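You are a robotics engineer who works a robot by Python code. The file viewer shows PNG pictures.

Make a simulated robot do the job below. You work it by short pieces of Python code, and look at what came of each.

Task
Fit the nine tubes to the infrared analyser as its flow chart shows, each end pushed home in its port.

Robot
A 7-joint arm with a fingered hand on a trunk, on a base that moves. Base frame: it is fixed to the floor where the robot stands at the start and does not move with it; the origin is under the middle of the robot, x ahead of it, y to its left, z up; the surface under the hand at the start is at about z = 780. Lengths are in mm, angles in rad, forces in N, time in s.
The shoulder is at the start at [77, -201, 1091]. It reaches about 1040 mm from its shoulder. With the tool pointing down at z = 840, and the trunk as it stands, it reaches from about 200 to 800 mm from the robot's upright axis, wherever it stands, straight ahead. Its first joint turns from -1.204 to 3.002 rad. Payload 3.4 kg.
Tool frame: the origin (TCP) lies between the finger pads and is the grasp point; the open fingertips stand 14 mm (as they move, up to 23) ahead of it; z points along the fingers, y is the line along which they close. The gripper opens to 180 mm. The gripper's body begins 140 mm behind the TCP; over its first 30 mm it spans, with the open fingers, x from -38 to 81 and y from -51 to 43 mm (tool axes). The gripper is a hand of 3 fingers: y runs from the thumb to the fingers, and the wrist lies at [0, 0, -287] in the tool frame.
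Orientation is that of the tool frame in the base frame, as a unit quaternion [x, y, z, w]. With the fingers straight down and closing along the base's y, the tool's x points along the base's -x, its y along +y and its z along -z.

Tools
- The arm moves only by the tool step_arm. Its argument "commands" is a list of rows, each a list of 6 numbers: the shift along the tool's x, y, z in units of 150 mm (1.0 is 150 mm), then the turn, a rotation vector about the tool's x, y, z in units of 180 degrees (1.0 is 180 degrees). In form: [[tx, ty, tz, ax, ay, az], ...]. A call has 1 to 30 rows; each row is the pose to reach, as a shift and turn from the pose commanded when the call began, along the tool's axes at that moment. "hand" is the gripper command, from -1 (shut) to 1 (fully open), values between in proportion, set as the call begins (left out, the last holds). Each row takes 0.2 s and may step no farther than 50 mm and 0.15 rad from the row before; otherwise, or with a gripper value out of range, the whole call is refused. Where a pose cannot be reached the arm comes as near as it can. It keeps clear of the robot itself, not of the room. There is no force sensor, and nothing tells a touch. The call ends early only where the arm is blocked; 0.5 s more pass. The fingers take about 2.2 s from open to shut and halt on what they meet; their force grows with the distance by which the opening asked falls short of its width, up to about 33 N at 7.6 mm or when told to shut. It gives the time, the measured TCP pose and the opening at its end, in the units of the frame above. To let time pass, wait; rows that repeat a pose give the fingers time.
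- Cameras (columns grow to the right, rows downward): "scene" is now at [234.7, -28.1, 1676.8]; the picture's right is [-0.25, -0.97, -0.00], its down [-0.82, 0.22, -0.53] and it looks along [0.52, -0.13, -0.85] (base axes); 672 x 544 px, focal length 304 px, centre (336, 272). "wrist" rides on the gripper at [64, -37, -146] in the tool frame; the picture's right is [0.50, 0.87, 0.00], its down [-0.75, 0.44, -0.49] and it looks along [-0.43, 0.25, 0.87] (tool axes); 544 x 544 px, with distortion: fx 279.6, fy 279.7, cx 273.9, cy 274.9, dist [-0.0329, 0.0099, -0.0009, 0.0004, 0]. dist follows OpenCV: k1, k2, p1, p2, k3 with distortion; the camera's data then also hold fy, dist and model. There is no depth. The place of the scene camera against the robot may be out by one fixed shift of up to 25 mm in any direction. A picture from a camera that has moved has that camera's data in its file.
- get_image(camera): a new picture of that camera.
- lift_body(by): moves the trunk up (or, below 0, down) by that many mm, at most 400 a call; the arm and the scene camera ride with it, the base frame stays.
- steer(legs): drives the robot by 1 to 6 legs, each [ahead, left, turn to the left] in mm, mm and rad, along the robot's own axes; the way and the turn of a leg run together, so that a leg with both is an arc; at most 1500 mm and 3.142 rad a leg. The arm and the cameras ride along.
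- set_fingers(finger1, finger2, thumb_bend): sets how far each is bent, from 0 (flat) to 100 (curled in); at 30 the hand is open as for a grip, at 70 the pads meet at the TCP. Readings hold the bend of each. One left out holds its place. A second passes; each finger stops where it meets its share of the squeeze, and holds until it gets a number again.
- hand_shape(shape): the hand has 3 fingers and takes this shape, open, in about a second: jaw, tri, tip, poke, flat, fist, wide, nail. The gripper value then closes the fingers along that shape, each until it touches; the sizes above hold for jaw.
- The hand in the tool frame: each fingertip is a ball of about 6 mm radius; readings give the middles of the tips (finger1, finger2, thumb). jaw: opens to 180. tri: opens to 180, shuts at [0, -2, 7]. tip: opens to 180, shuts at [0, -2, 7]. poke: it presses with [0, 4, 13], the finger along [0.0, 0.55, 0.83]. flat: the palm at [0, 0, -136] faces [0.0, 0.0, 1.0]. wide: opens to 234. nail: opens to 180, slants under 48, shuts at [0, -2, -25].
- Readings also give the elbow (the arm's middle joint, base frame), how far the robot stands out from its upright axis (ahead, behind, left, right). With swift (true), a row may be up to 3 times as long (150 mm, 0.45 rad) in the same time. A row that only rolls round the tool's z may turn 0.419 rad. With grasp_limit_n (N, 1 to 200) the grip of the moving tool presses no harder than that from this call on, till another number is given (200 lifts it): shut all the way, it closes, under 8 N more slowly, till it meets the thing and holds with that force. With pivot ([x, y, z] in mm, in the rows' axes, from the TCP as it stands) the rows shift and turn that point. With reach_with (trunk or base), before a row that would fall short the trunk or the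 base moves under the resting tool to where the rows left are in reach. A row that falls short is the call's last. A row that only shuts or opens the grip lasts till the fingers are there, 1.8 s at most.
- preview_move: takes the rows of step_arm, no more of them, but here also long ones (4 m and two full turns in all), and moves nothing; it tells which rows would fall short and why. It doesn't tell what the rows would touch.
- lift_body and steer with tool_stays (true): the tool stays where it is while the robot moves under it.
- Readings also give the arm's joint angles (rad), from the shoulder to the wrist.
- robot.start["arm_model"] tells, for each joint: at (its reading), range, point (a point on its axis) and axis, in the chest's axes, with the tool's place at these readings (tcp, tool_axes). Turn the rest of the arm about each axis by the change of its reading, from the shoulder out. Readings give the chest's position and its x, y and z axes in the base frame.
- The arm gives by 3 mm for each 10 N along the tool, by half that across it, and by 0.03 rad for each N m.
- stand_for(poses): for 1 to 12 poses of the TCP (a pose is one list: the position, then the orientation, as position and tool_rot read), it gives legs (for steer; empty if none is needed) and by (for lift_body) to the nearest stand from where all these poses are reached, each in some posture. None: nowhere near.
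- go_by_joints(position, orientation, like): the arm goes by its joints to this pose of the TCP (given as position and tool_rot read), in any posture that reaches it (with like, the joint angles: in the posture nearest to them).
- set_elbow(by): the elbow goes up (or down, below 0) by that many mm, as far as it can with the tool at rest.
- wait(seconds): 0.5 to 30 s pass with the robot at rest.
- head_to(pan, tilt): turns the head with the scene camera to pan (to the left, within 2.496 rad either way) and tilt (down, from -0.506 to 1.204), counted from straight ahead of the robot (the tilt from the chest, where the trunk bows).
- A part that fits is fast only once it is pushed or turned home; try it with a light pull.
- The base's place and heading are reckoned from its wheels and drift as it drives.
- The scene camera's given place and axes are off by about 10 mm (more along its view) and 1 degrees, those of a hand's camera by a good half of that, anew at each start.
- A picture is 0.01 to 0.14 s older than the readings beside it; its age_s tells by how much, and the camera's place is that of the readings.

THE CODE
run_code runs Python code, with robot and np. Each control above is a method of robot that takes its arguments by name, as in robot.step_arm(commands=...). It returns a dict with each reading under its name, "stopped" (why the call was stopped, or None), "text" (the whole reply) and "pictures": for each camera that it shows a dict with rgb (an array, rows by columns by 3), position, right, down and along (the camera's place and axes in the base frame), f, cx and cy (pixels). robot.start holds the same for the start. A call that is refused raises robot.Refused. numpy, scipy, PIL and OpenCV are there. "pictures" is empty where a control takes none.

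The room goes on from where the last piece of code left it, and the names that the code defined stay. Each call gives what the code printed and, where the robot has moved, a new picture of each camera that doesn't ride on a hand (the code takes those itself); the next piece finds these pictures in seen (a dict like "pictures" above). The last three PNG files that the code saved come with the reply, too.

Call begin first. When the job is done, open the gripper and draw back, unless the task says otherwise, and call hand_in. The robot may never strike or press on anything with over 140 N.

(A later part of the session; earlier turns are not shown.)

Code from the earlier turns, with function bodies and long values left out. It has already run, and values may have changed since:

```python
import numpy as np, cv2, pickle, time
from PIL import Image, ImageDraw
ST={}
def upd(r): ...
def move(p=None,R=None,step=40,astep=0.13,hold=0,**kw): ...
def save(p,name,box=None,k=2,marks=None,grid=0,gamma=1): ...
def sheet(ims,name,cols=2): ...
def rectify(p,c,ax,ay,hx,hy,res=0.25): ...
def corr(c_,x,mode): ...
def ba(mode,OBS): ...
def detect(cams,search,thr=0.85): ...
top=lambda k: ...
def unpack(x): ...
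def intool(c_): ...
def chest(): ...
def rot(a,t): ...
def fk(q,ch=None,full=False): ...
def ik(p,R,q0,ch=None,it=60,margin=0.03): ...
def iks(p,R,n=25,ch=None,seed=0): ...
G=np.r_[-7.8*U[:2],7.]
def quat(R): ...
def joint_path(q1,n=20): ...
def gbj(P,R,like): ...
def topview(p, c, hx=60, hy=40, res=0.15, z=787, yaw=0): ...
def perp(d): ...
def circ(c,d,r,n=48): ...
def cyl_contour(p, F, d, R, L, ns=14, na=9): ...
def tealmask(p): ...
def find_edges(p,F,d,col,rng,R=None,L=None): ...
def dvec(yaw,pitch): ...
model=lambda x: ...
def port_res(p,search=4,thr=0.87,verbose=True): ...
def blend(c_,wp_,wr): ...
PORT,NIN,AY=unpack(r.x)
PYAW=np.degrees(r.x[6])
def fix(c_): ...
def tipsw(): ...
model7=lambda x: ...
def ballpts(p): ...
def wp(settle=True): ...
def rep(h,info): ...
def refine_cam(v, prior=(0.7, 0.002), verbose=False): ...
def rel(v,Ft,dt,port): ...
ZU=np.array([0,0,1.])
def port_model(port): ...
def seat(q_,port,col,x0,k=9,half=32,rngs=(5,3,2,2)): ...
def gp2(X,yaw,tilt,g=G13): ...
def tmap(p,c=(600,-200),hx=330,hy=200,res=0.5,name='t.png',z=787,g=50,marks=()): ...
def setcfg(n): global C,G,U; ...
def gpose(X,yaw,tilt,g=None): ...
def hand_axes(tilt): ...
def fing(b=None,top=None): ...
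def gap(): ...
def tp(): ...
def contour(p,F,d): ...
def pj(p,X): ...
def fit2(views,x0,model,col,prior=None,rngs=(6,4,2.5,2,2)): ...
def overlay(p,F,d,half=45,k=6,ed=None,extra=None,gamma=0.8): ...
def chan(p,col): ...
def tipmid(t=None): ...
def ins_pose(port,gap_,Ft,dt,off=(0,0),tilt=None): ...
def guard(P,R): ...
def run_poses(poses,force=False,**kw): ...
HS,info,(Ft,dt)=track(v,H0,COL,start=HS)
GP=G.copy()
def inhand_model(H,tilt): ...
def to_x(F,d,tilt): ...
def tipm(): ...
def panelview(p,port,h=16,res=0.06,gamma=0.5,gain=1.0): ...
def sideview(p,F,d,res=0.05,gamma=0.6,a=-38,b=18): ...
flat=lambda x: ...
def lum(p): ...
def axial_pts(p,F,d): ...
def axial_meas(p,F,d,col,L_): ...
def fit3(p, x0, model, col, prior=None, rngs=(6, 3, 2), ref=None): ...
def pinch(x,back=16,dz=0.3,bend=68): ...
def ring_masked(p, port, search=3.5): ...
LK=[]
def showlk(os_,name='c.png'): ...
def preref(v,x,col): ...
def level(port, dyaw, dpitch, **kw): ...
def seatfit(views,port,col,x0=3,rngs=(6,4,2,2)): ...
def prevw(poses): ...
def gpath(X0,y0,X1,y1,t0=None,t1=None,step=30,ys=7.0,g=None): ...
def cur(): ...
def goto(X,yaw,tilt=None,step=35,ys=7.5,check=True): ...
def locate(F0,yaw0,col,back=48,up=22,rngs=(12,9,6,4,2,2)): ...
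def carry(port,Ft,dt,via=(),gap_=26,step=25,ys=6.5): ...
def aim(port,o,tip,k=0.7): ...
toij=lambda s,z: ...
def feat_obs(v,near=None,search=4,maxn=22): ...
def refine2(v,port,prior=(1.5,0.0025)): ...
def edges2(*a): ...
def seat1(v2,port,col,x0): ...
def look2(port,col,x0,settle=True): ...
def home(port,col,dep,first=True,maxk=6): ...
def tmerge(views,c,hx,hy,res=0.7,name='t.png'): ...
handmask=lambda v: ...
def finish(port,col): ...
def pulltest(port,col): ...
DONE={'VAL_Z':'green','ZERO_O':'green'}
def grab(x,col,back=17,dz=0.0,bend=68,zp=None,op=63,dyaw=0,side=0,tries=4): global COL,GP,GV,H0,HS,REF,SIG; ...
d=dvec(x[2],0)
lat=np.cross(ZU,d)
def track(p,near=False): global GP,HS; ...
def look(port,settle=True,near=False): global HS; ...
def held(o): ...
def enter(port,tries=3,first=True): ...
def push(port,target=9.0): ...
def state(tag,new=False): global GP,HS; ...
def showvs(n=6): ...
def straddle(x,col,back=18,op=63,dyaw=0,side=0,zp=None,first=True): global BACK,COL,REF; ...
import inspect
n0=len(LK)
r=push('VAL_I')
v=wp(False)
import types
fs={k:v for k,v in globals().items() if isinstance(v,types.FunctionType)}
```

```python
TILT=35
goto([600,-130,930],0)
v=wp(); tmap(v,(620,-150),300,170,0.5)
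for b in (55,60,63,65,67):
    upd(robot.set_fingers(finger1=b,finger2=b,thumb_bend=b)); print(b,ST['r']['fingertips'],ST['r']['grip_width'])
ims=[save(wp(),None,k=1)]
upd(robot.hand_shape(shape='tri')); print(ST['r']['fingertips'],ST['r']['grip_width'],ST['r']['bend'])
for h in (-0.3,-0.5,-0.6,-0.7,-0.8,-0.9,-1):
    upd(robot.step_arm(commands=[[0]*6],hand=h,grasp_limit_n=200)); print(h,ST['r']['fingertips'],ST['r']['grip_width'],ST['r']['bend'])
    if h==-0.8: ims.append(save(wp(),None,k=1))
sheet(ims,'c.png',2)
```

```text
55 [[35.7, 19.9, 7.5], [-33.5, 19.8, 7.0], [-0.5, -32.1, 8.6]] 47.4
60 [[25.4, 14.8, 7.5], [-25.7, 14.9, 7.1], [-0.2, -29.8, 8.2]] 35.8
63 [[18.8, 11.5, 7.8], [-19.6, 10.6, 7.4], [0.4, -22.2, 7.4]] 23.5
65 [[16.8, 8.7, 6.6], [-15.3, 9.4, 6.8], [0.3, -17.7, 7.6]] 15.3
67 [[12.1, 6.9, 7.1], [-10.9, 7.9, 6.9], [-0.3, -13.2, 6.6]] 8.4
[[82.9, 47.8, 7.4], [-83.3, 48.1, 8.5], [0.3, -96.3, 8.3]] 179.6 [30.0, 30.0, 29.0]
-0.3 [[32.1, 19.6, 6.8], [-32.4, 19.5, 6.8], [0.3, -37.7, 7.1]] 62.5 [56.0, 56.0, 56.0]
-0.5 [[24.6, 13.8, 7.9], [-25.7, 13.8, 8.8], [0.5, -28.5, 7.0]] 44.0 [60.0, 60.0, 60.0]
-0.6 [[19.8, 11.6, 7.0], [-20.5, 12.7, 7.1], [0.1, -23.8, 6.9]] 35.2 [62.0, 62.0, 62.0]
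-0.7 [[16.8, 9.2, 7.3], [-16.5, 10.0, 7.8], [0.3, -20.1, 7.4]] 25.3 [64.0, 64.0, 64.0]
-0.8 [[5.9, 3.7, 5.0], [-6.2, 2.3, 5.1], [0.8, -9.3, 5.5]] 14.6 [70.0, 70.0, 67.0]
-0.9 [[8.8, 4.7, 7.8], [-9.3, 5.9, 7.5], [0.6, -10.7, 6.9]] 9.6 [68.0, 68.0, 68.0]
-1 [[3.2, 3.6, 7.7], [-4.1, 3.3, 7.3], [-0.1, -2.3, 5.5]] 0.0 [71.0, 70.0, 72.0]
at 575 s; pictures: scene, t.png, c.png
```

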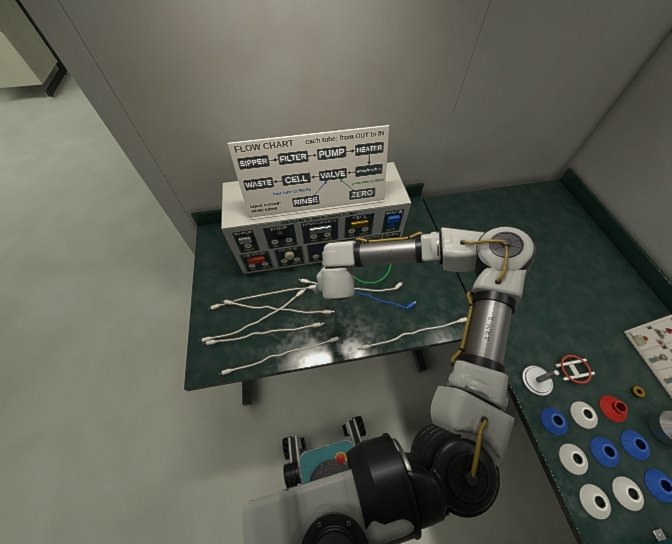

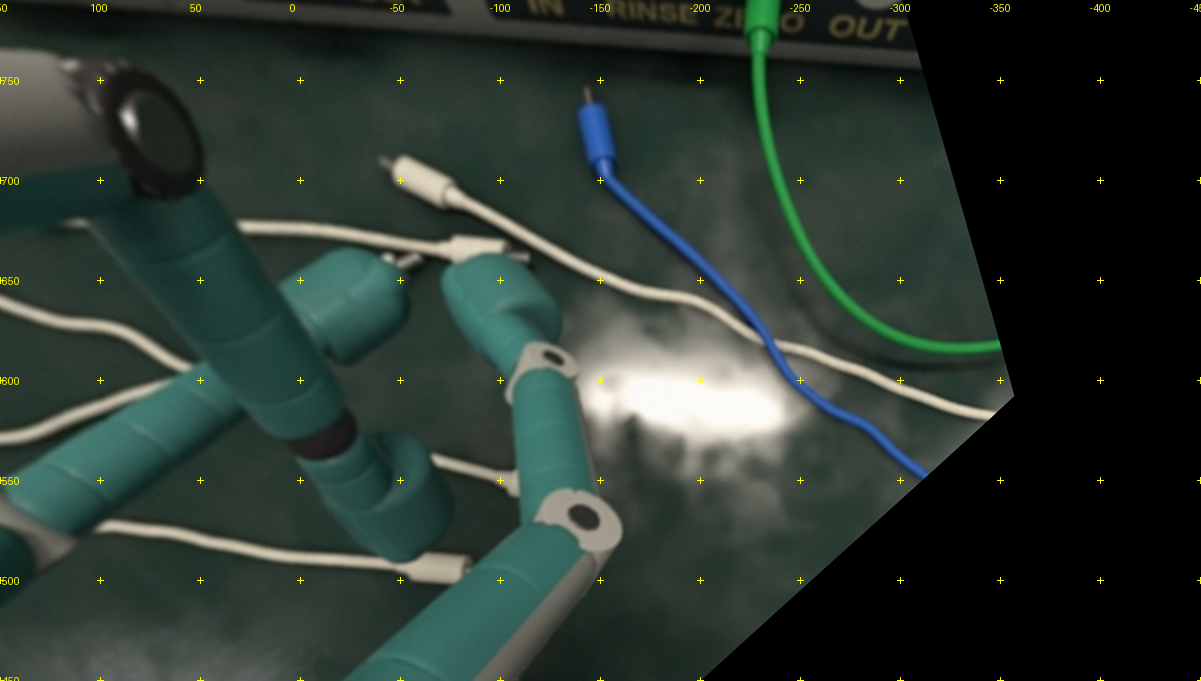

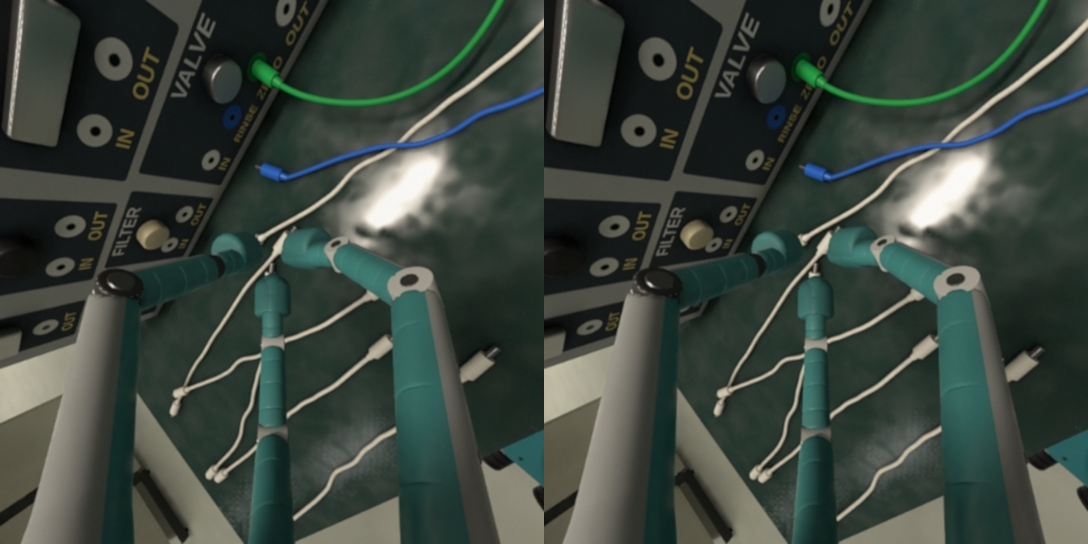

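```python
upd(robot.set_fingers(finger1=63,finger2=63,thumb_bend=56))
TILT=40; VS=[]
x,v,info=locate([708,-49],60,'w'); assert info['n']>=42 and info['med']<0.4
X,yaw,xf=straddle(x,'w',back=19)
move(*gpose(X+[0,0,-0.9],yaw,TILT)); print(tipsw().round(1))
fing(67); state('67',True)
upd(robot.set_fingers(thumb_bend=64)); state('t64'); print(ST['r']['fingertips'])
move(ST['cp']+ZU*14,step=5); state('up'); print(ST['r']['fingertips'])
showvs(3)
```

```text
loc [703.2 -53.2] 63.3 46 0.23 [[28, 9, 3, 6]]
 pre: z 787.7 lat -1.1 back 20.5 n 44 0.17
[[707.3 -78.2 788. ]
 [685.9 -65.4 787.5]
 [710.1 -40.6 818.2]]
67 h [19.6 -0.2  0.7] [-7.3 -0.1] 38 0.04 open 21.8 [[14.0, 7.5, 8.5], [-7.7, 5.7, 9.1]] tipz 786.4 plugz 787.1
t64 h [21.3 -0.6 -3.6] [-3.7 -0. ] 47 0.15 open 26.3 [[14.5, 5.7, 4.8], [-11.6, 7.1, 7.5]] tipz 789.1 plugz 785.5
[[14.5, 5.7, 4.8], [-11.6, 7.1, 7.5], [-0.4, -20.6, 7.2]]
up h [19.7 -1.1 -1. ] [1.4 1.3] 35 0.15 open 20.7 [[12.6, 6.2, 8.3], [-7.4, 10.6, 11.5]] tipz 798.8 plugz 797.9
[[12.6, 6.2, 8.3], [-7.4, 10.6, 11.5], [-0.4, -20.6, 7.2]]
at 594 s; pictures: scene, c.png
```

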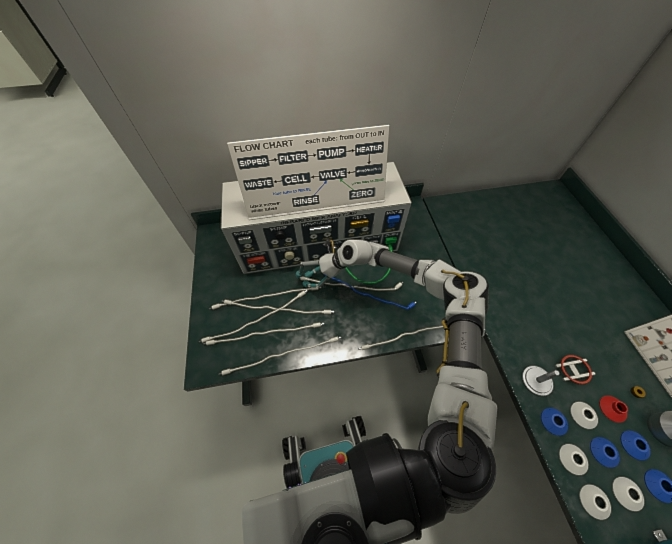

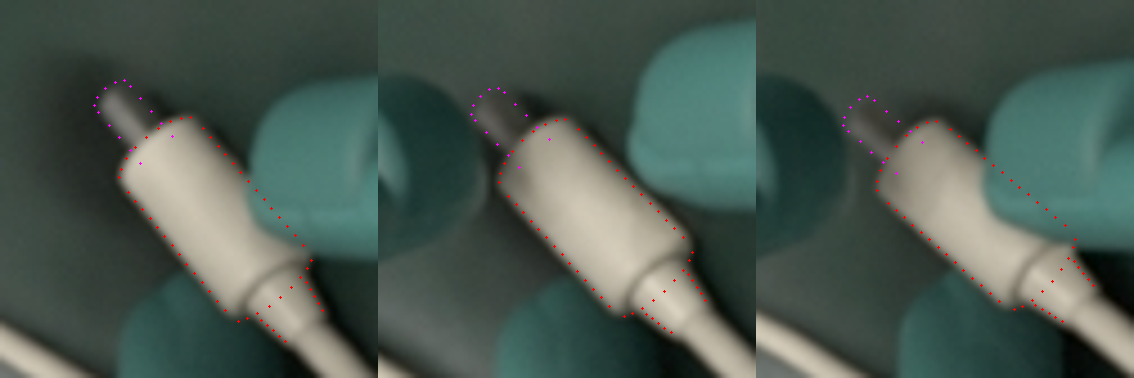

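```python
for i in range(12):
    upd(robot.wait(seconds=0.5)); r=ST['r']; print(r['t'],r['fingertips'],r['bend'],r['grip_width'],ST['p'].round(1))
state('rest'); print(ST['r']['text'][:1500])
showvs(2)
```

```text
594.7 [[10.8, 6.2, 7.0], [-9.5, 11.6, 12.7], [-0.4, -20.6, 7.2]] [67.0, 65.0, 64.0] 13.8 [695.3 -68.1 811.8]
595.2 [[10.8, 6.2, 7.0], [-9.5, 11.6, 12.7], [-0.4, -20.6, 7.2]] [67.0, 65.0, 64.0] 13.8 [695.3 -68.1 811.8]
595.7 [[10.8, 6.2, 7.0], [-9.5, 11.6, 12.7], [-0.4, -20.6, 7.2]] [67.0, 65.0, 64.0] 13.8 [695.3 -68.1 811.8]
596.2 [[10.8, 6.2, 7.0], [-9.5, 11.6, 12.7], [-0.4, -20.6, 7.2]] [67.0, 65.0, 64.0] 13.8 [695.3 -68.1 811.8]
596.7 [[10.8, 6.2, 7.0], [-9.5, 11.6, 12.7], [-0.4, -20.6, 7.2]] [67.0, 65.0, 64.0] 13.8 [695.3 -68.1 811.8]
597.2 [[10.8, 6.2, 7.0], [-9.5, 11.6, 12.7], [-0.4, -20.6, 7.2]] [67.0, 65.0, 64.0] 13.8 [695.3 -68.1 811.8]
597.7 [[10.8, 6.2, 7.0], [-9.5, 11.6, 12.7], [-0.4, -20.6, 7.2]] [67.0, 65.0, 64.0] 13.8 [695.3 -68.1 811.8]
598.2 [[10.8, 6.2, 7.0], [-9.5, 11.6, 12.7], [-0.4, -20.6, 7.2]] [67.0, 65.0, 64.0] 13.8 [695.3 -68.1 811.8]
598.8 [[10.8, 6.2, 7.0], [-9.5, 11.6, 12.7], [-0.4, -20.6, 7.2]] [67.0, 65.0, 64.0] 13.8 [695.3 -68.1 811.8]
599.3 [[10.8, 6.2, 7.0], [-9.5, 11.6, 12.7], [-0.4, -20.6, 7.2]] [67.0, 65.0, 64.0] 13.8 [695.3 -68.1 811.8]
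599.8 [[10.8, 6.2, 7.0], [-9.5, 11.6, 12.7], [-0.4, -20.6, 7.2]] [67.0, 65.0, 64.0] 13.8 [695.3 -68.1 811.8]
600.3 [[10.8, 6.2, 7.0], [-9.5, 11.6, 12.7], [-0.4, -20.6, 7.2]] [67.0, 65.0, 64.0] 13.8 [695.3 -68.1 811.8]
rest h [19.1 -0.4 -1.1] [ 2.3 -0.3] 33 0.17 open 21.8 [[10.8, 6.2, 7.0], [-9.5, 11.6, 12.7]] tipz 798.5 plugz 797.3
t: 600.8
position: [695.3, -68.1, 811.8]
tool_rot: [0.914, -0.216, 0.077, -0.334]
grip_width: 13.8
shape: fingers
bend: [67.0, 65.0, 64.0]
fingertips: [[10.8, 6.2, 7.0], [-9.5, 11.6, 12.7], [-0.4, -20.6, 7.2]]
joint angles: [1.314, 0.686, -1.787, 1.187, -0.99, 0.604, -1.012]
elbow: [330.1, -420.8, 1156.6]
trunk travel left (down, up): [-358.0, 184.0]
robot x, y, heading: [-0.6, 1.3, -0.001]
stands out: [740.0, 256.0, 237.0, 502.0]
chest position: [13.5, -6.6, 1253.8]
chest axes: [[0.9994, 0.0002, -0.035], [0.0, 1.0, 0.0043], [0.035, -0.0043, 0.9994]]
head pan, tilt: [-0.257, 1.002]
at 601 s; pictures: scene, c.png
```

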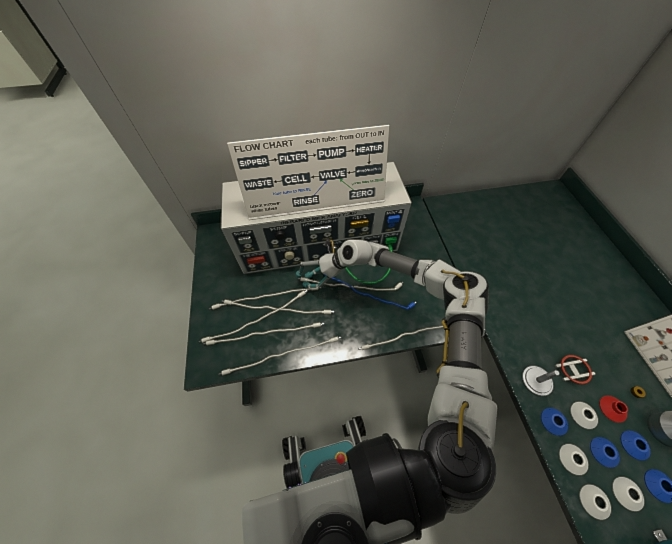

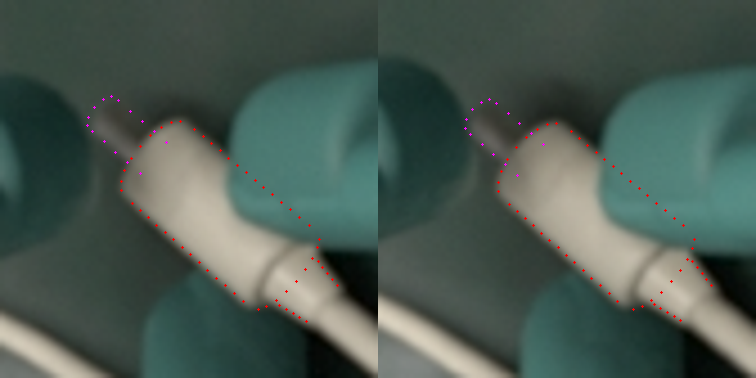

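```python
def lim(n): return upd(robot.step_arm(commands=[[0.]*6],grasp_limit_n=n))
def st2(tag,new=False):
    global GP,HS
    g=wp()
    if new: GP=tipm(); HS=np.array([BACK+0.5,0,0,0,0])
    HS,info,(Fh,dh)=track(g); A=hand_axes(TILT); t=(np.array(ST['r']['fingertips'])-G)@A
    print('%-6s'%tag,'h',HS[:3].round(1),np.degrees(HS[3:]).round(1),info['n'],round(info['med'],2),'open',round(gap(),1),'f1',t[0].round(1),'f2',t[1].round(1),'plugz',(g['tp']+g['tR']@(Fh-dh*HS[0]))[2].round(1))
    VS.append((g,Fh,dh,info)); return Fh,dh
def plugw():
    g,Fh,dh,_=VS[-1]; Fw=g['tp']+g['tR']@Fh; dw=g['tR']@dh; return Fw,np.degrees(np.arctan2(dw[1],dw[0]))
def setdown(op=63):
    X0,y0,t0=cur(); move(*gpose([X0[0],X0[1],790],y0,t0),step=6); fing(op); move(ST['cp']+ZU*20,step=15)
Fw,yw=plugw(); setdown(); upd(robot.set_fingers(thumb_bend=56))
def trial(F0,yaw0,limit,bend,dz=0,back=17,col='w',turn=-30):
    x,v,info=locate(F0[:2],yaw0,col); assert info['n']>=40 and info['med']<0.4
    X,yaw,xf=straddle(x,col,back=back)
    move(*gpose(X+[0,0,dz],yaw,TILT),grasp_limit_n=limit)
    fing(bend); st2('shut',True); st2('shut2')
    move(ST['cp']+ZU*15,step=5); st2('up')
    X0,y0,_=cur(); goto(X0+[0,-10,0],y0+turn,step=12,ys=5); st2('turn')
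    goto(X0,y0,step=12,ys=5); st2('back')
    Fw,yw=plugw(); setdown(); return Fw,yw
TILT=35; VS=[]
Fw,yw=trial(Fw,yw,5,69)
showvs(5)
```

```text
loc [713.7 -54.4] 60.4 51 0.18 [[28, 9, 4, 10]]
 pre: z 787.2 lat -0.4 back 17.4 n 45 0.14
shut   h [16.4 -0.3 -0.1] [ 2.2 -0.5] 36 0.11 open 22.3 f1 [  2.  -11.7  -1.1] f2 [ 1.3 10.5  0.2] plugz 787.2
shut2  h [16.4 -0.2 -0.1] [ 2.2 -0.7] 35 0.13 open 22.3 f1 [  2.  -11.7  -1.1] f2 [ 1.3 10.5  0.2] plugz 787.3
up     h [16.6 -0.6 -0.2] [2.6 0.8] 33 0.15 open 22.7 f1 [  2.  -11.7  -1.1] f2 [ 0.8 11.  -0.6] plugz 801.8
turn   h [16.6 -0.6 -0.5] [5.6 2.9] 34 0.12 open 22.7 f1 [  2.  -11.7  -1.1] f2 [ 0.8 11.  -0.6] plugz 802.5
back   h [16.5 -0.7 -0.5] [4.  2.9] 33 0.13 open 22.7 f1 [  2.  -11.7  -1.1] f2 [ 0.8 11.  -0.6] plugz 801.3
at 625 s; pictures: scene, c.png
```

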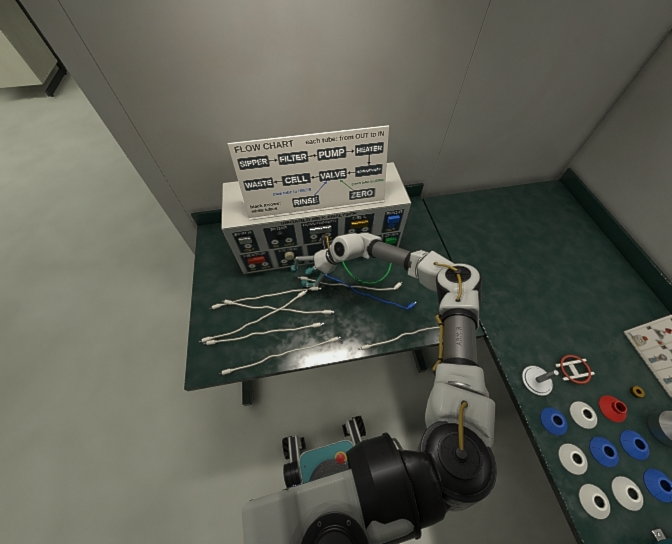

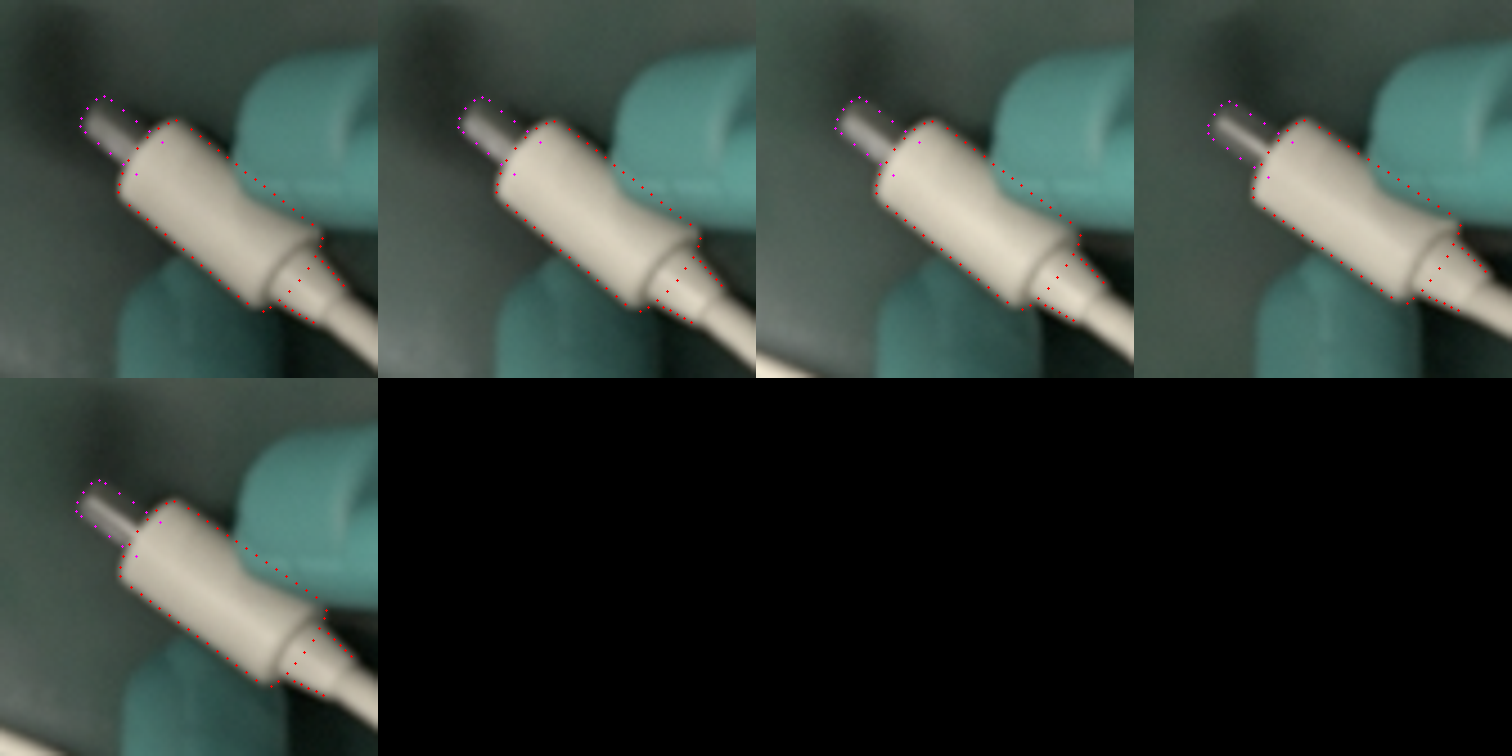

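```python
VS=[]
for L_ in (8,12):
    print('limit',L_); Fw,yw=trial(Fw,yw,L_,69,turn=-55)
showvs(8)
```

```text
limit 8
loc [713.8 -54.9] 62.6 50 0.07 [[28, 8, 4, 10]]
 pre: z 788.0 lat -0.2 back 19.3 n 46 0.17
shut   h [17.9 -0.4 -2.1] [-1.  -0.1] 36 0.14 open 23.0 f1 [  1.3 -11.4  -0.2] f2 [ 2.1 11.6  0.9] plugz 787.0
shut2  h [17.9 -0.3 -2.1] [-1.   0.1] 36 0.15 open 23.0 f1 [  1.3 -11.4  -0.2] f2 [ 2.1 11.6  0.9] plugz 787.0
up     h [18.3 -0.4 -1. ] [-0.8  1. ] 35 0.12 open 21.2 f1 [  0.1 -10.7  -0.4] f2 [ 1.7 10.4 -0.3] plugz 801.8
turn   h [18.3 -0.7 -1.1] [5.8 0.5] 31 0.11 open 20.9 f1 [ -0.6 -10.8  -0.7] f2 [ 1.1 10.  -1.2] plugz 801.0
back   h [17.7 -0.7 -2.1] [2.7 0.1] 32 0.13 open 21.1 f1 [ -0.6 -10.8  -0.7] f2 [ 1.6 10.2 -0.4] plugz 800.2
limit 12
loc [714.7 -54.8] 60.0 51 0.07 [[28, 9, 4, 10]]
 pre: z 788.1 lat -1.2 back 18.7 n 44 0.19
shut   h [18.4 -0.4 -0.6] [-3.2  0.3] 35 0.11 open 21.5 f1 [ 0.8 -9.7 -0.4] f2 [ 3.2 11.7 -0.2] plugz 788.2
shut2  h [18.5 -0.4 -0.8] [-3.4  0.4] 35 0.13 open 21.5 f1 [ 0.8 -9.7 -0.4] f2 [ 3.2 11.7 -0.2] plugz 788.1
up     h [18.2 -0.5 -0.6] [-2.4  0.7] 34 0.13 open 21.2 f1 [ 0.6 -9.2 -1.3] f2 [ 1.2 12.  -1.7] plugz 800.5
turn   h [18.4 -0.6 -1.4] [7.7 0.7] 27 0.17 open 21.8 f1 [ 0.8 -9.9 -1. ] f2 [-0.7 11.8 -2.7] plugz 800.5
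back   h [18.6 -0.5 -2.4] [5.7 3.5] 30 0.16 open 21.8 f1 [ 0.8 -9.9 -1. ] f2 [-0.7 11.8 -2.7] plugz 799.4
at 668 s; pictures: scene, c.png
```

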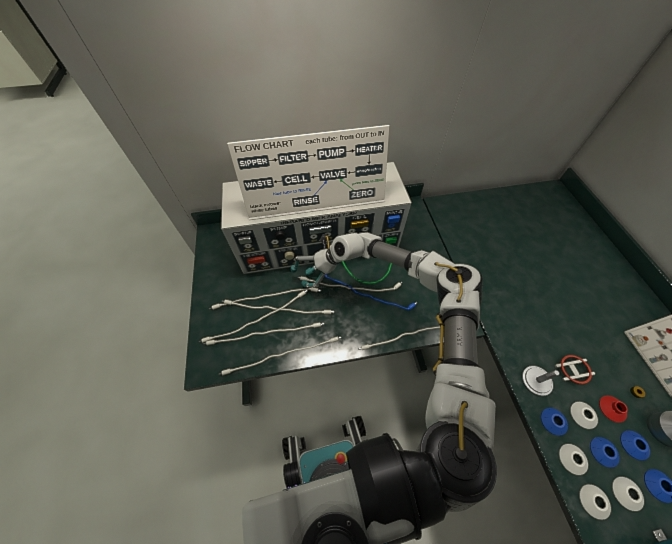

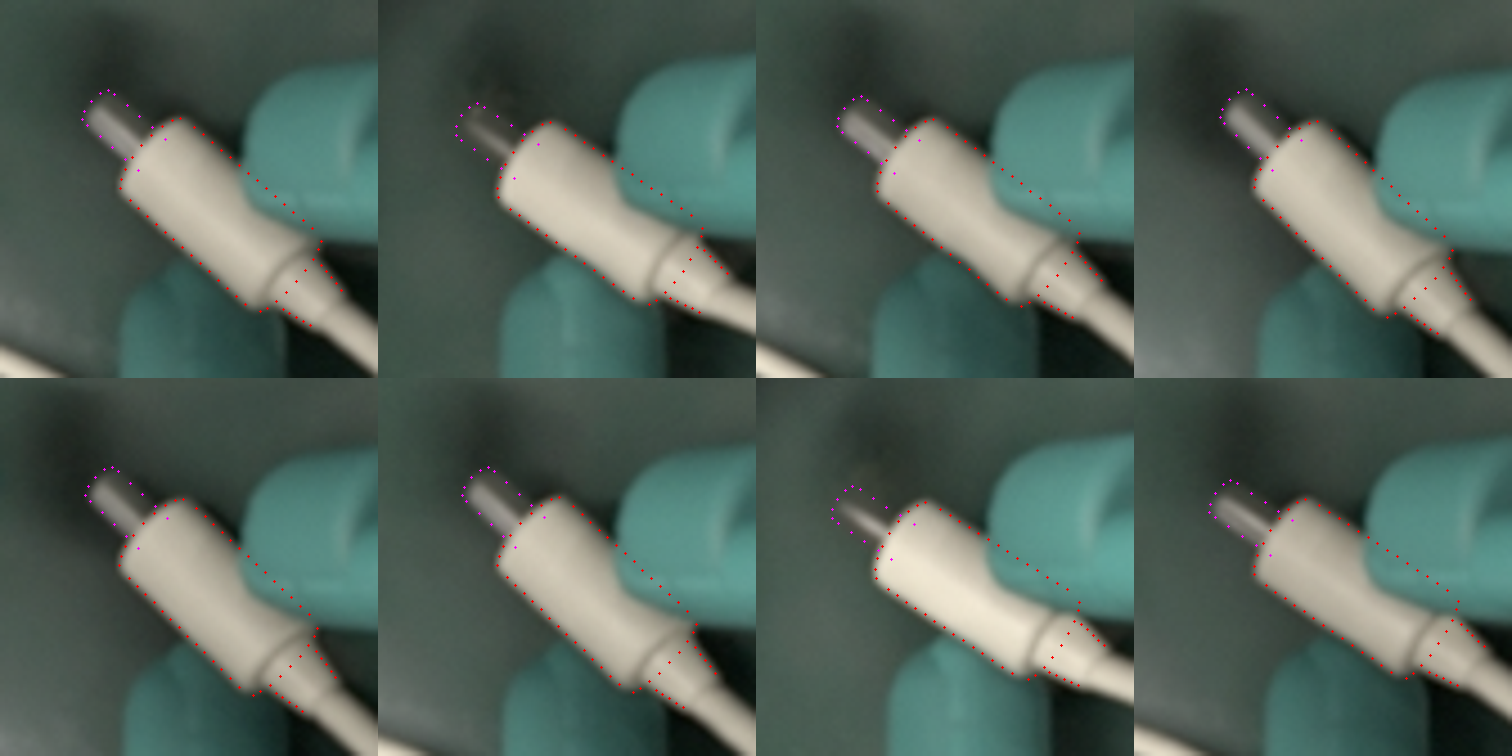

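```python
def pick(F0,yaw0,col,limit=6,dz=-0.6,back=17.5,dyaw=0,op=63,side=0,zp=None,x=None):
    if ST['r']['bend'][2]<95: fing(op,100)
    if x is None:
        x,v,info=locate(F0[:2],yaw0,col); assert info['n']>=40 and info['med']<0.4,'not located'
    X,yaw,xf=straddle(x,col,back=back,op=op,dyaw=dyaw,side=side,zp=zp)
    move(*gpose(X+[0,0,dz],yaw,TILT),grasp_limit_n=limit)
    fing(69); return st2('shut',True)
VS=[]; TILT=35
Ft,dt=pick(Fw,yw,'w')
move(ST['cp']+ZU*14-NIN*3,step=5); Ft,dt=st2('up')
n0=len(LK)
if VS[-1][3]['n']>20 and carry('VAL_I',Ft,dt,via=[[690,-110,825]],step=18,ys=5):
    ok=enter('VAL_I'); showlk(LK[n0:][-4:])
```

```text
loc [714.6 -53.6] 60.1 51 0.1 [[28, 9, 4, 10]]
 pre: z 788.7 lat -0.4 back 19.5 n 47 0.11
shut   h [18.3 -0.4 -0.5] [ 1.  -0.6] 36 0.18 open 22.8 f1 [ 1.4 -9.8 -0.9] f2 [ 1.8 13.  -1. ] plugz 786.7
up     h [18.  -0.5 -0.8] [1.3 1.4] 37 0.14 open 22.8 f1 [ 1.4 -9.8 -0.9] f2 [ 1.8 13.  -1. ] plugz 800.0
  h [18.5 -0.2 -0.9] [ 8.4 12.1] 31 0.16 ax 0.1 | tip [-15.1  -4.1   5.2] [-6.9 10.6] n 24 give [-0.3 -0.7 -0. ] open 21.6
  h [18.3 -0.3 -0.6] [ 9.5 12.9] 32 0.22 ax 0.1 | tip [-10.6  -1.6   0.8] [-1.3  0.5] n 24 give [-0.6 -1.4  0. ] open 21.6
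  h [18.4 -0.3 -0.6] [ 9.  13.6] 32 0.14 ax 1.5 | tip [-3.8  0.4 -0.1] [0.3 0.6] n 22 give [-0.7 -0.9 -0.4] open 21.6
  h [18.2 -0.4 -0.9] [ 9.9 13.4] 29 0.13 ax 3.8 | tip [ 3.3 -0.2 -0.3] [-0.6  0.4] n 14 give [-0.1 -0.6 -0.4] open 21.6
entered
at 690 s; pictures: scene, c.png
```

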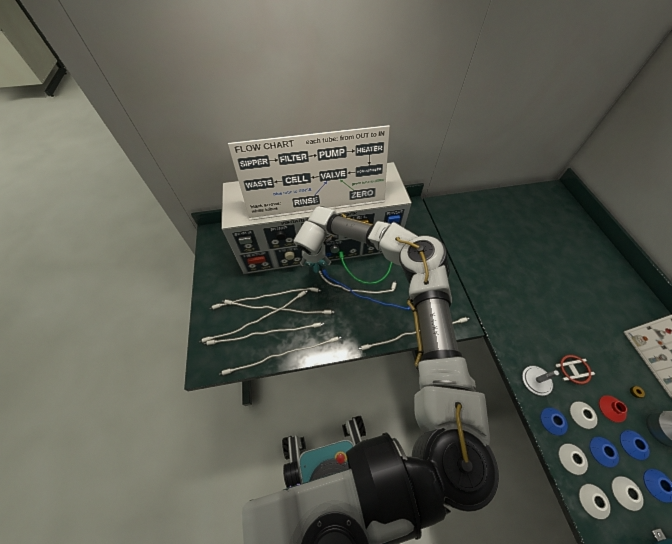

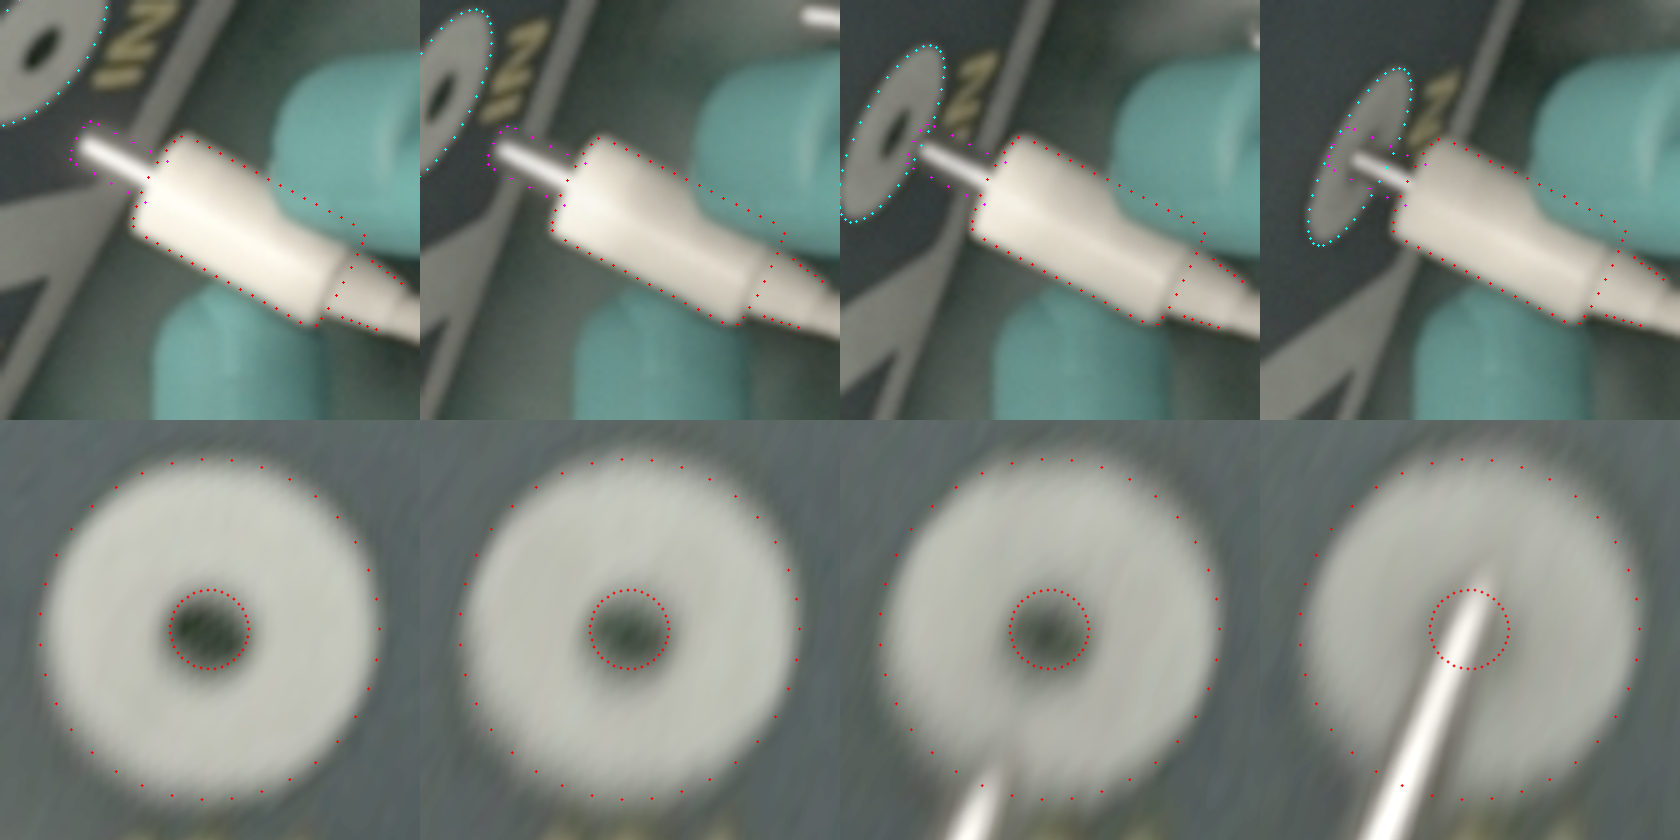

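```python
n0=len(LK); dep=push('VAL_I'); print(dep); showlk(LK[n0:][-4:])
```

```text
h [18.2 -0.4 -0.8] [ 9.9 13.7] 21 0.17 ax nan | tip [ 6.2 -0.5 -0.1] [-0.6  0.8] n 12 give [-0.2 -1.  -0.5] open 21.6
  h [18.2 -0.9 -0.4] [10.2 13.6] 21 0.03 ax nan | tip [ 8.6 -0.6 -0.1] [-0.8  0.7] n 12 give [-0.2 -1.1 -0.3] open 22.3
8.637787120752234
at 693 s; pictures: scene, c.png
```

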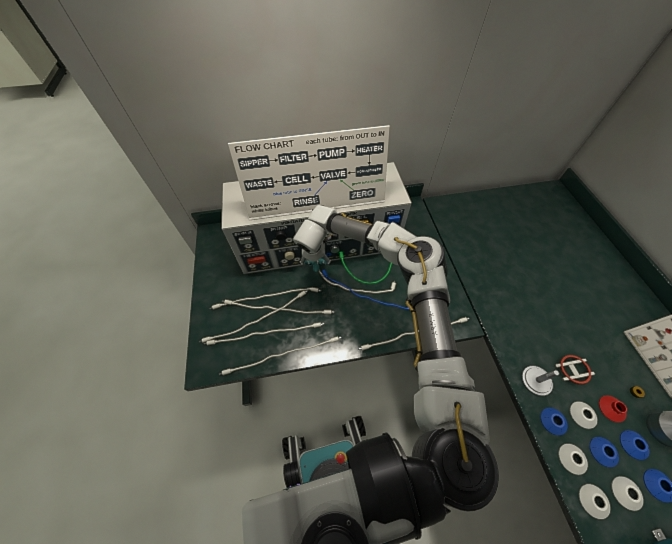

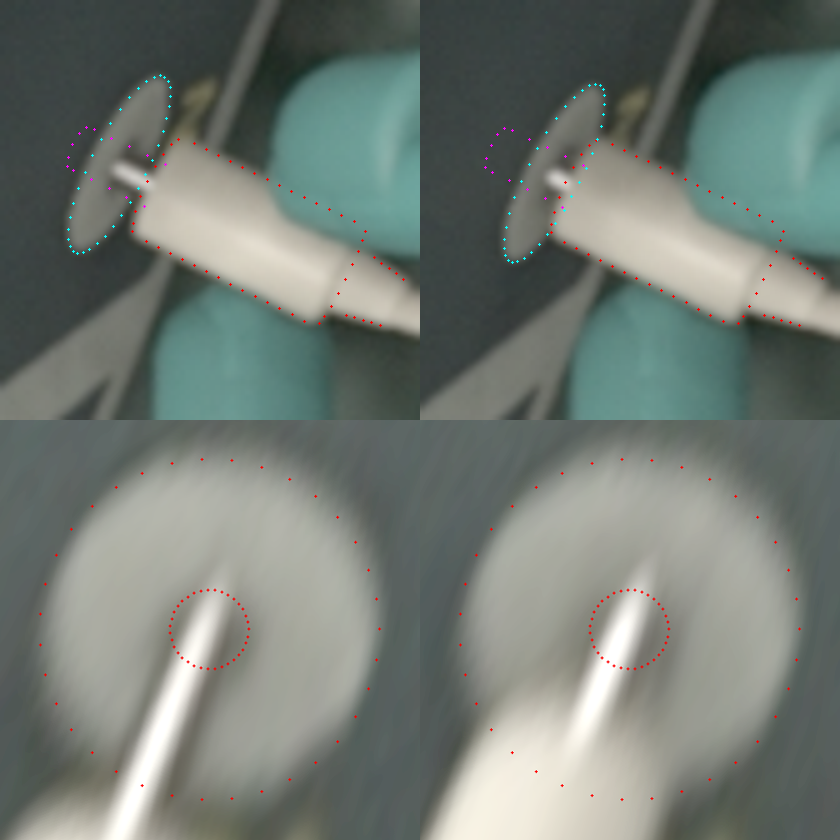

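```python
def seat_home(port,col,dep):
    fing(64); lim(200)
    o=home(port,col,dep)
    if 'tips' not in o or o['tips'][0]<-31 or o['tips'][0]>-20: print('not flush'); return o
    t=o['tips']
    if t[0]<-28.3: move(ST['cp']+NIN*1.8-ZU*np.clip(t[2]-0.5,-2,2)*0.8-AY*np.clip(t[1],-1.5,1.5)*0.7,step=1); o=look2(port,col,0.3)
    return pull2(port,col)
def pull2(port,col,limit=4):
    Xp=PORT[port]
    fing(64); move(*gpose(Xp-NIN*19,PYAW,TILT),step=6,grasp_limit_n=limit); fing(69); g_=gap()
    move(ST['cp']-NIN*3.5,step=1.5); fing(64); move(*gpose(Xp-NIN*44+ZU*8,PYAW,TILT),step=10)
    print('  pull grip',round(g_,1)); return look2(port,col,0.5)
n0=len(LK); o=seat_home('VAL_I','w',dep); showlk(LK[n0:][-4:])
```

```text
seat gap 3.3 [ 4.6 -0. ] 41 0.14 | tips [-42.5  -1.3  -3.1] give [-0.2 -1.  -0.9] open 33.3 n 23
  seat gap 2.5 [2.8 0.1] 27 0.28 | tips [-33.5   0.1   0.3] give [-0.9 -1.1 -0.8] open 19.3 n 23
  seat gap 1.7 [0.8 0.1] 24 0.26 | tips [-31.9  -0.6  -0.6] give [-0.5 -0.9 -0.7] open 18.1 n 23
  seat gap 0.4 [ 0.5 -0. ] 23 0.18 | tips [-29.6  -0.6   1.3] give [-1.7 -1.9  1. ] open 18.5 n 23
  lead -28.3
  seat gap 0.2 [-0.1 -0.1] 23 0.24 | tips [-28.4  -0.    0.5] give [-2.  -1.5  1. ] open 20.5 n 23
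  pull grip 23.4
  seat gap -0.3 [-0.4  1.4] 42 0.21 | tips [-47.1  -0.7   5.5] give [-0.3 -1.  -0.5] open 34.5 n 23
at 713 s; pictures: scene, c.png
```

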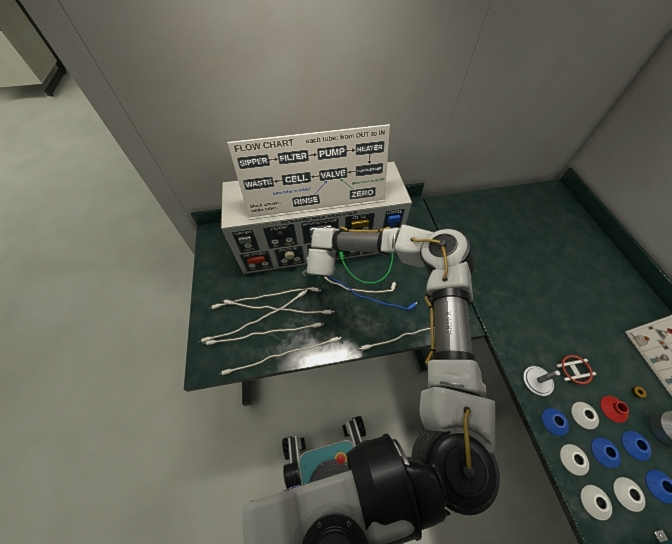

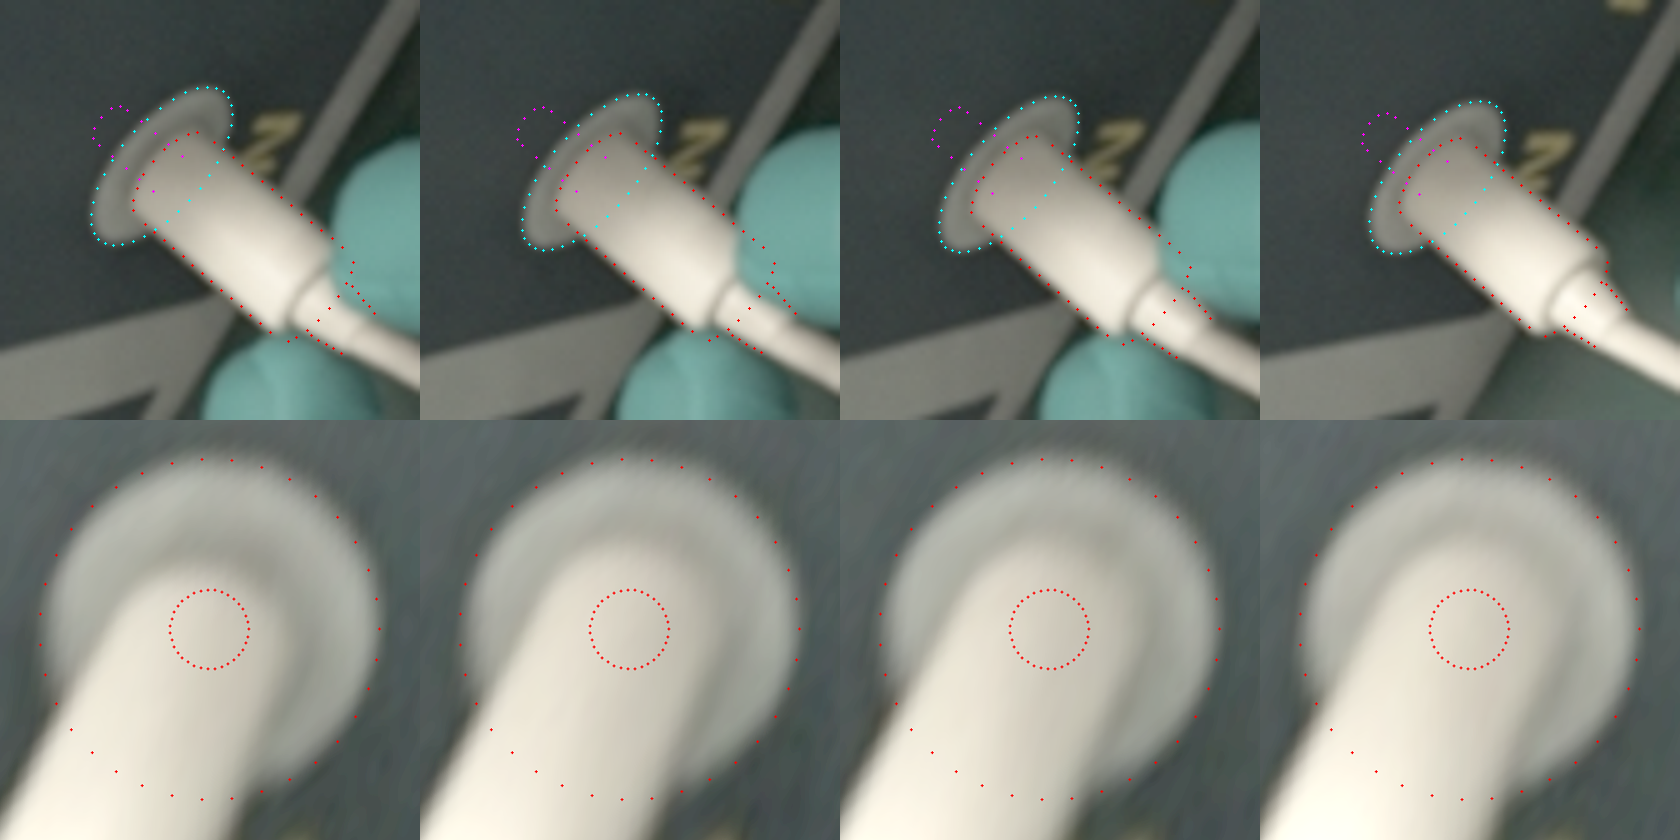

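```python
DONE['VAL_I']='W1'
move(ST['cp']-NIN*25+ZU*25,step=15)
goto([620,-230,920],-4); v1=wp(); tmap(v1,(620,-250),300,170,0.5)
save(v1,'w.png',k=1.6)
```

```text
at 716 s; pictures: scene, t.png, w.png
```

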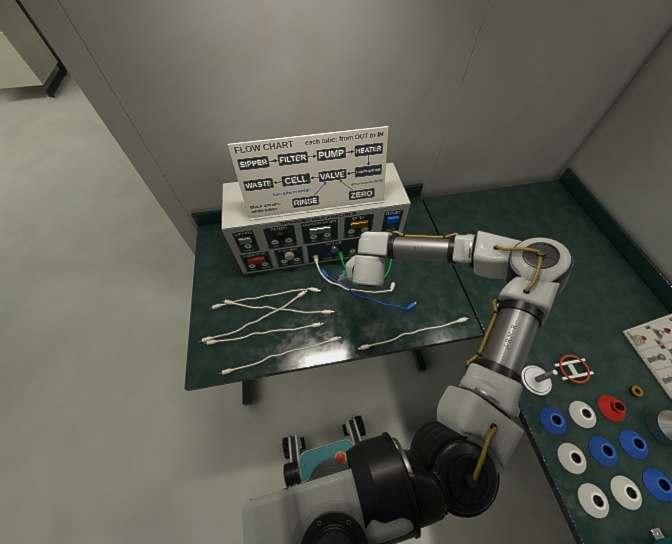

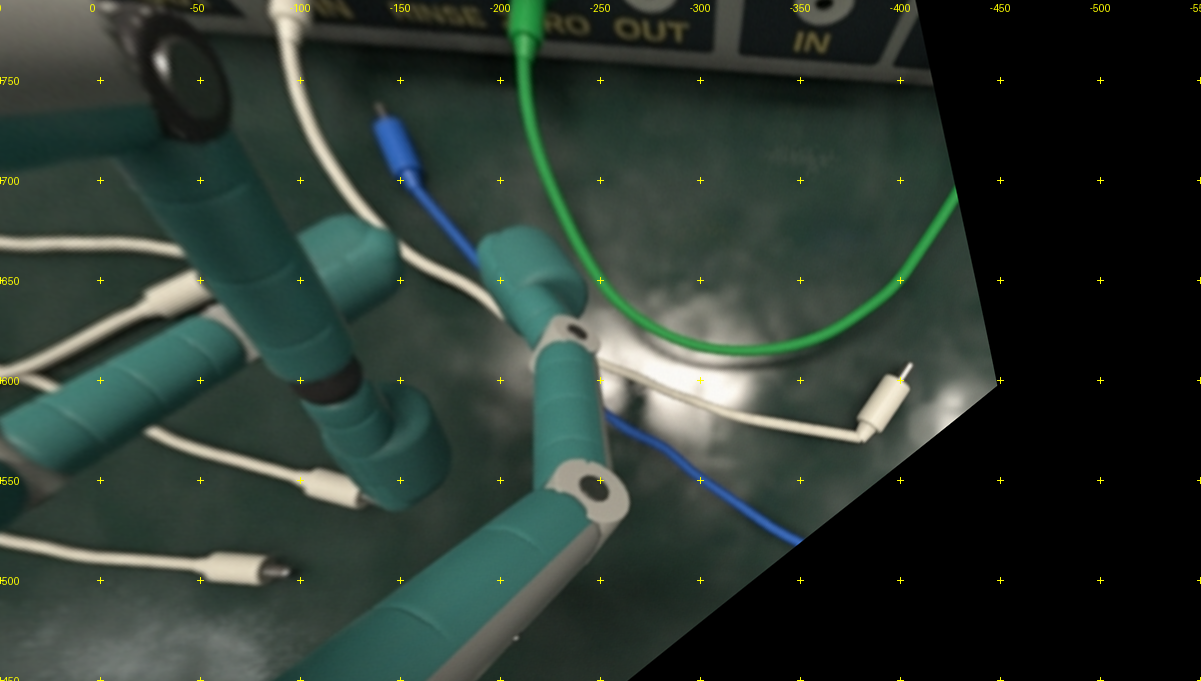

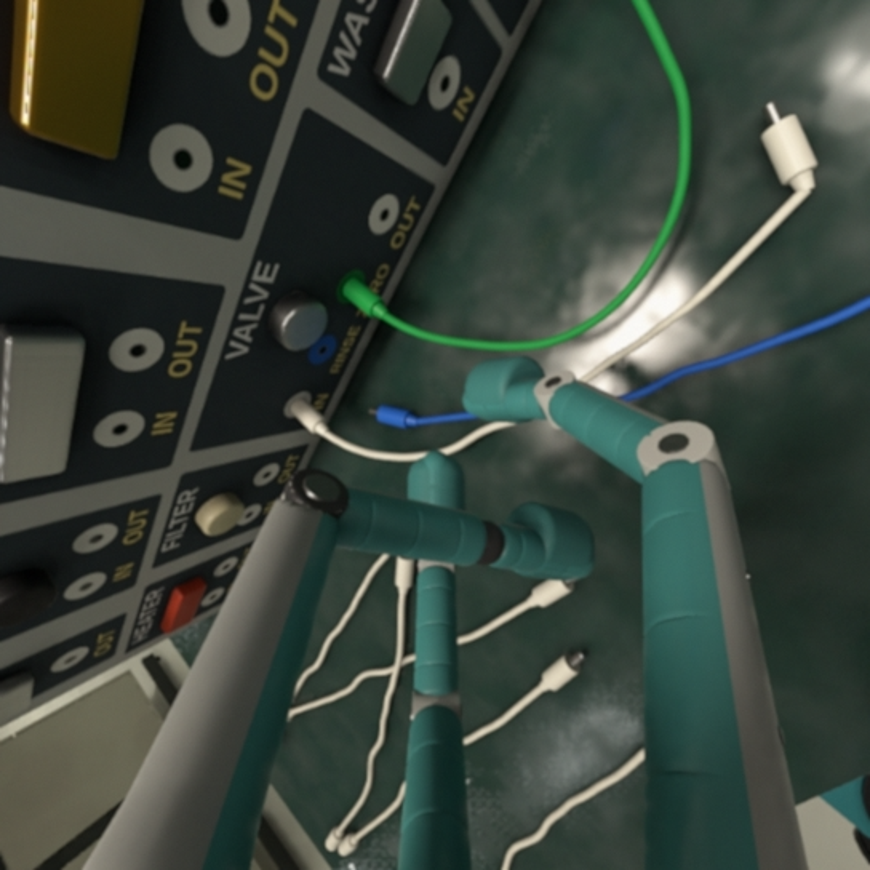

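```python
VS=[]; fing(64)
x,v,info=locate([730,-143],22,'b',up=38); assert info['n']>=42 and info['med']<0.4
d=dvec(x[2],0); lat=np.cross(ZU,d); X=np.r_[x[:2],789]-17.5*d; yw=np.degrees(x[2])-4
move(*gpose(X-lat*10+ZU*38,yw,TILT),step=15); move(*gpose(X-lat*10+ZU*17,yw,TILT),step=8)
Ft,dt=pick(None,None,'b',x=x,op=64,dyaw=-4)
move(ST['cp']+ZU*12-NIN*5+AY*8,step=5); Ft,dt=st2('up')
showvs(2); save(wp(False),'w.png',k=1.4)
```

```text
loc [ 725.7 -146. ] 23.6 35 0.15 [[25, 9, 1, 0]]
Traceback (most recent call last):
  File "code103", line 2, in <module>
    x,v,info=locate([730,-143],22,'b',up=38); assert info['n']>=42 and info['med']<0.4
                                                     ^^^^^^^^^^^^^^^^^^^^^^^^^^^^^^^^^
AssertionError
at 721 s; pictures: scene, loc.png
```

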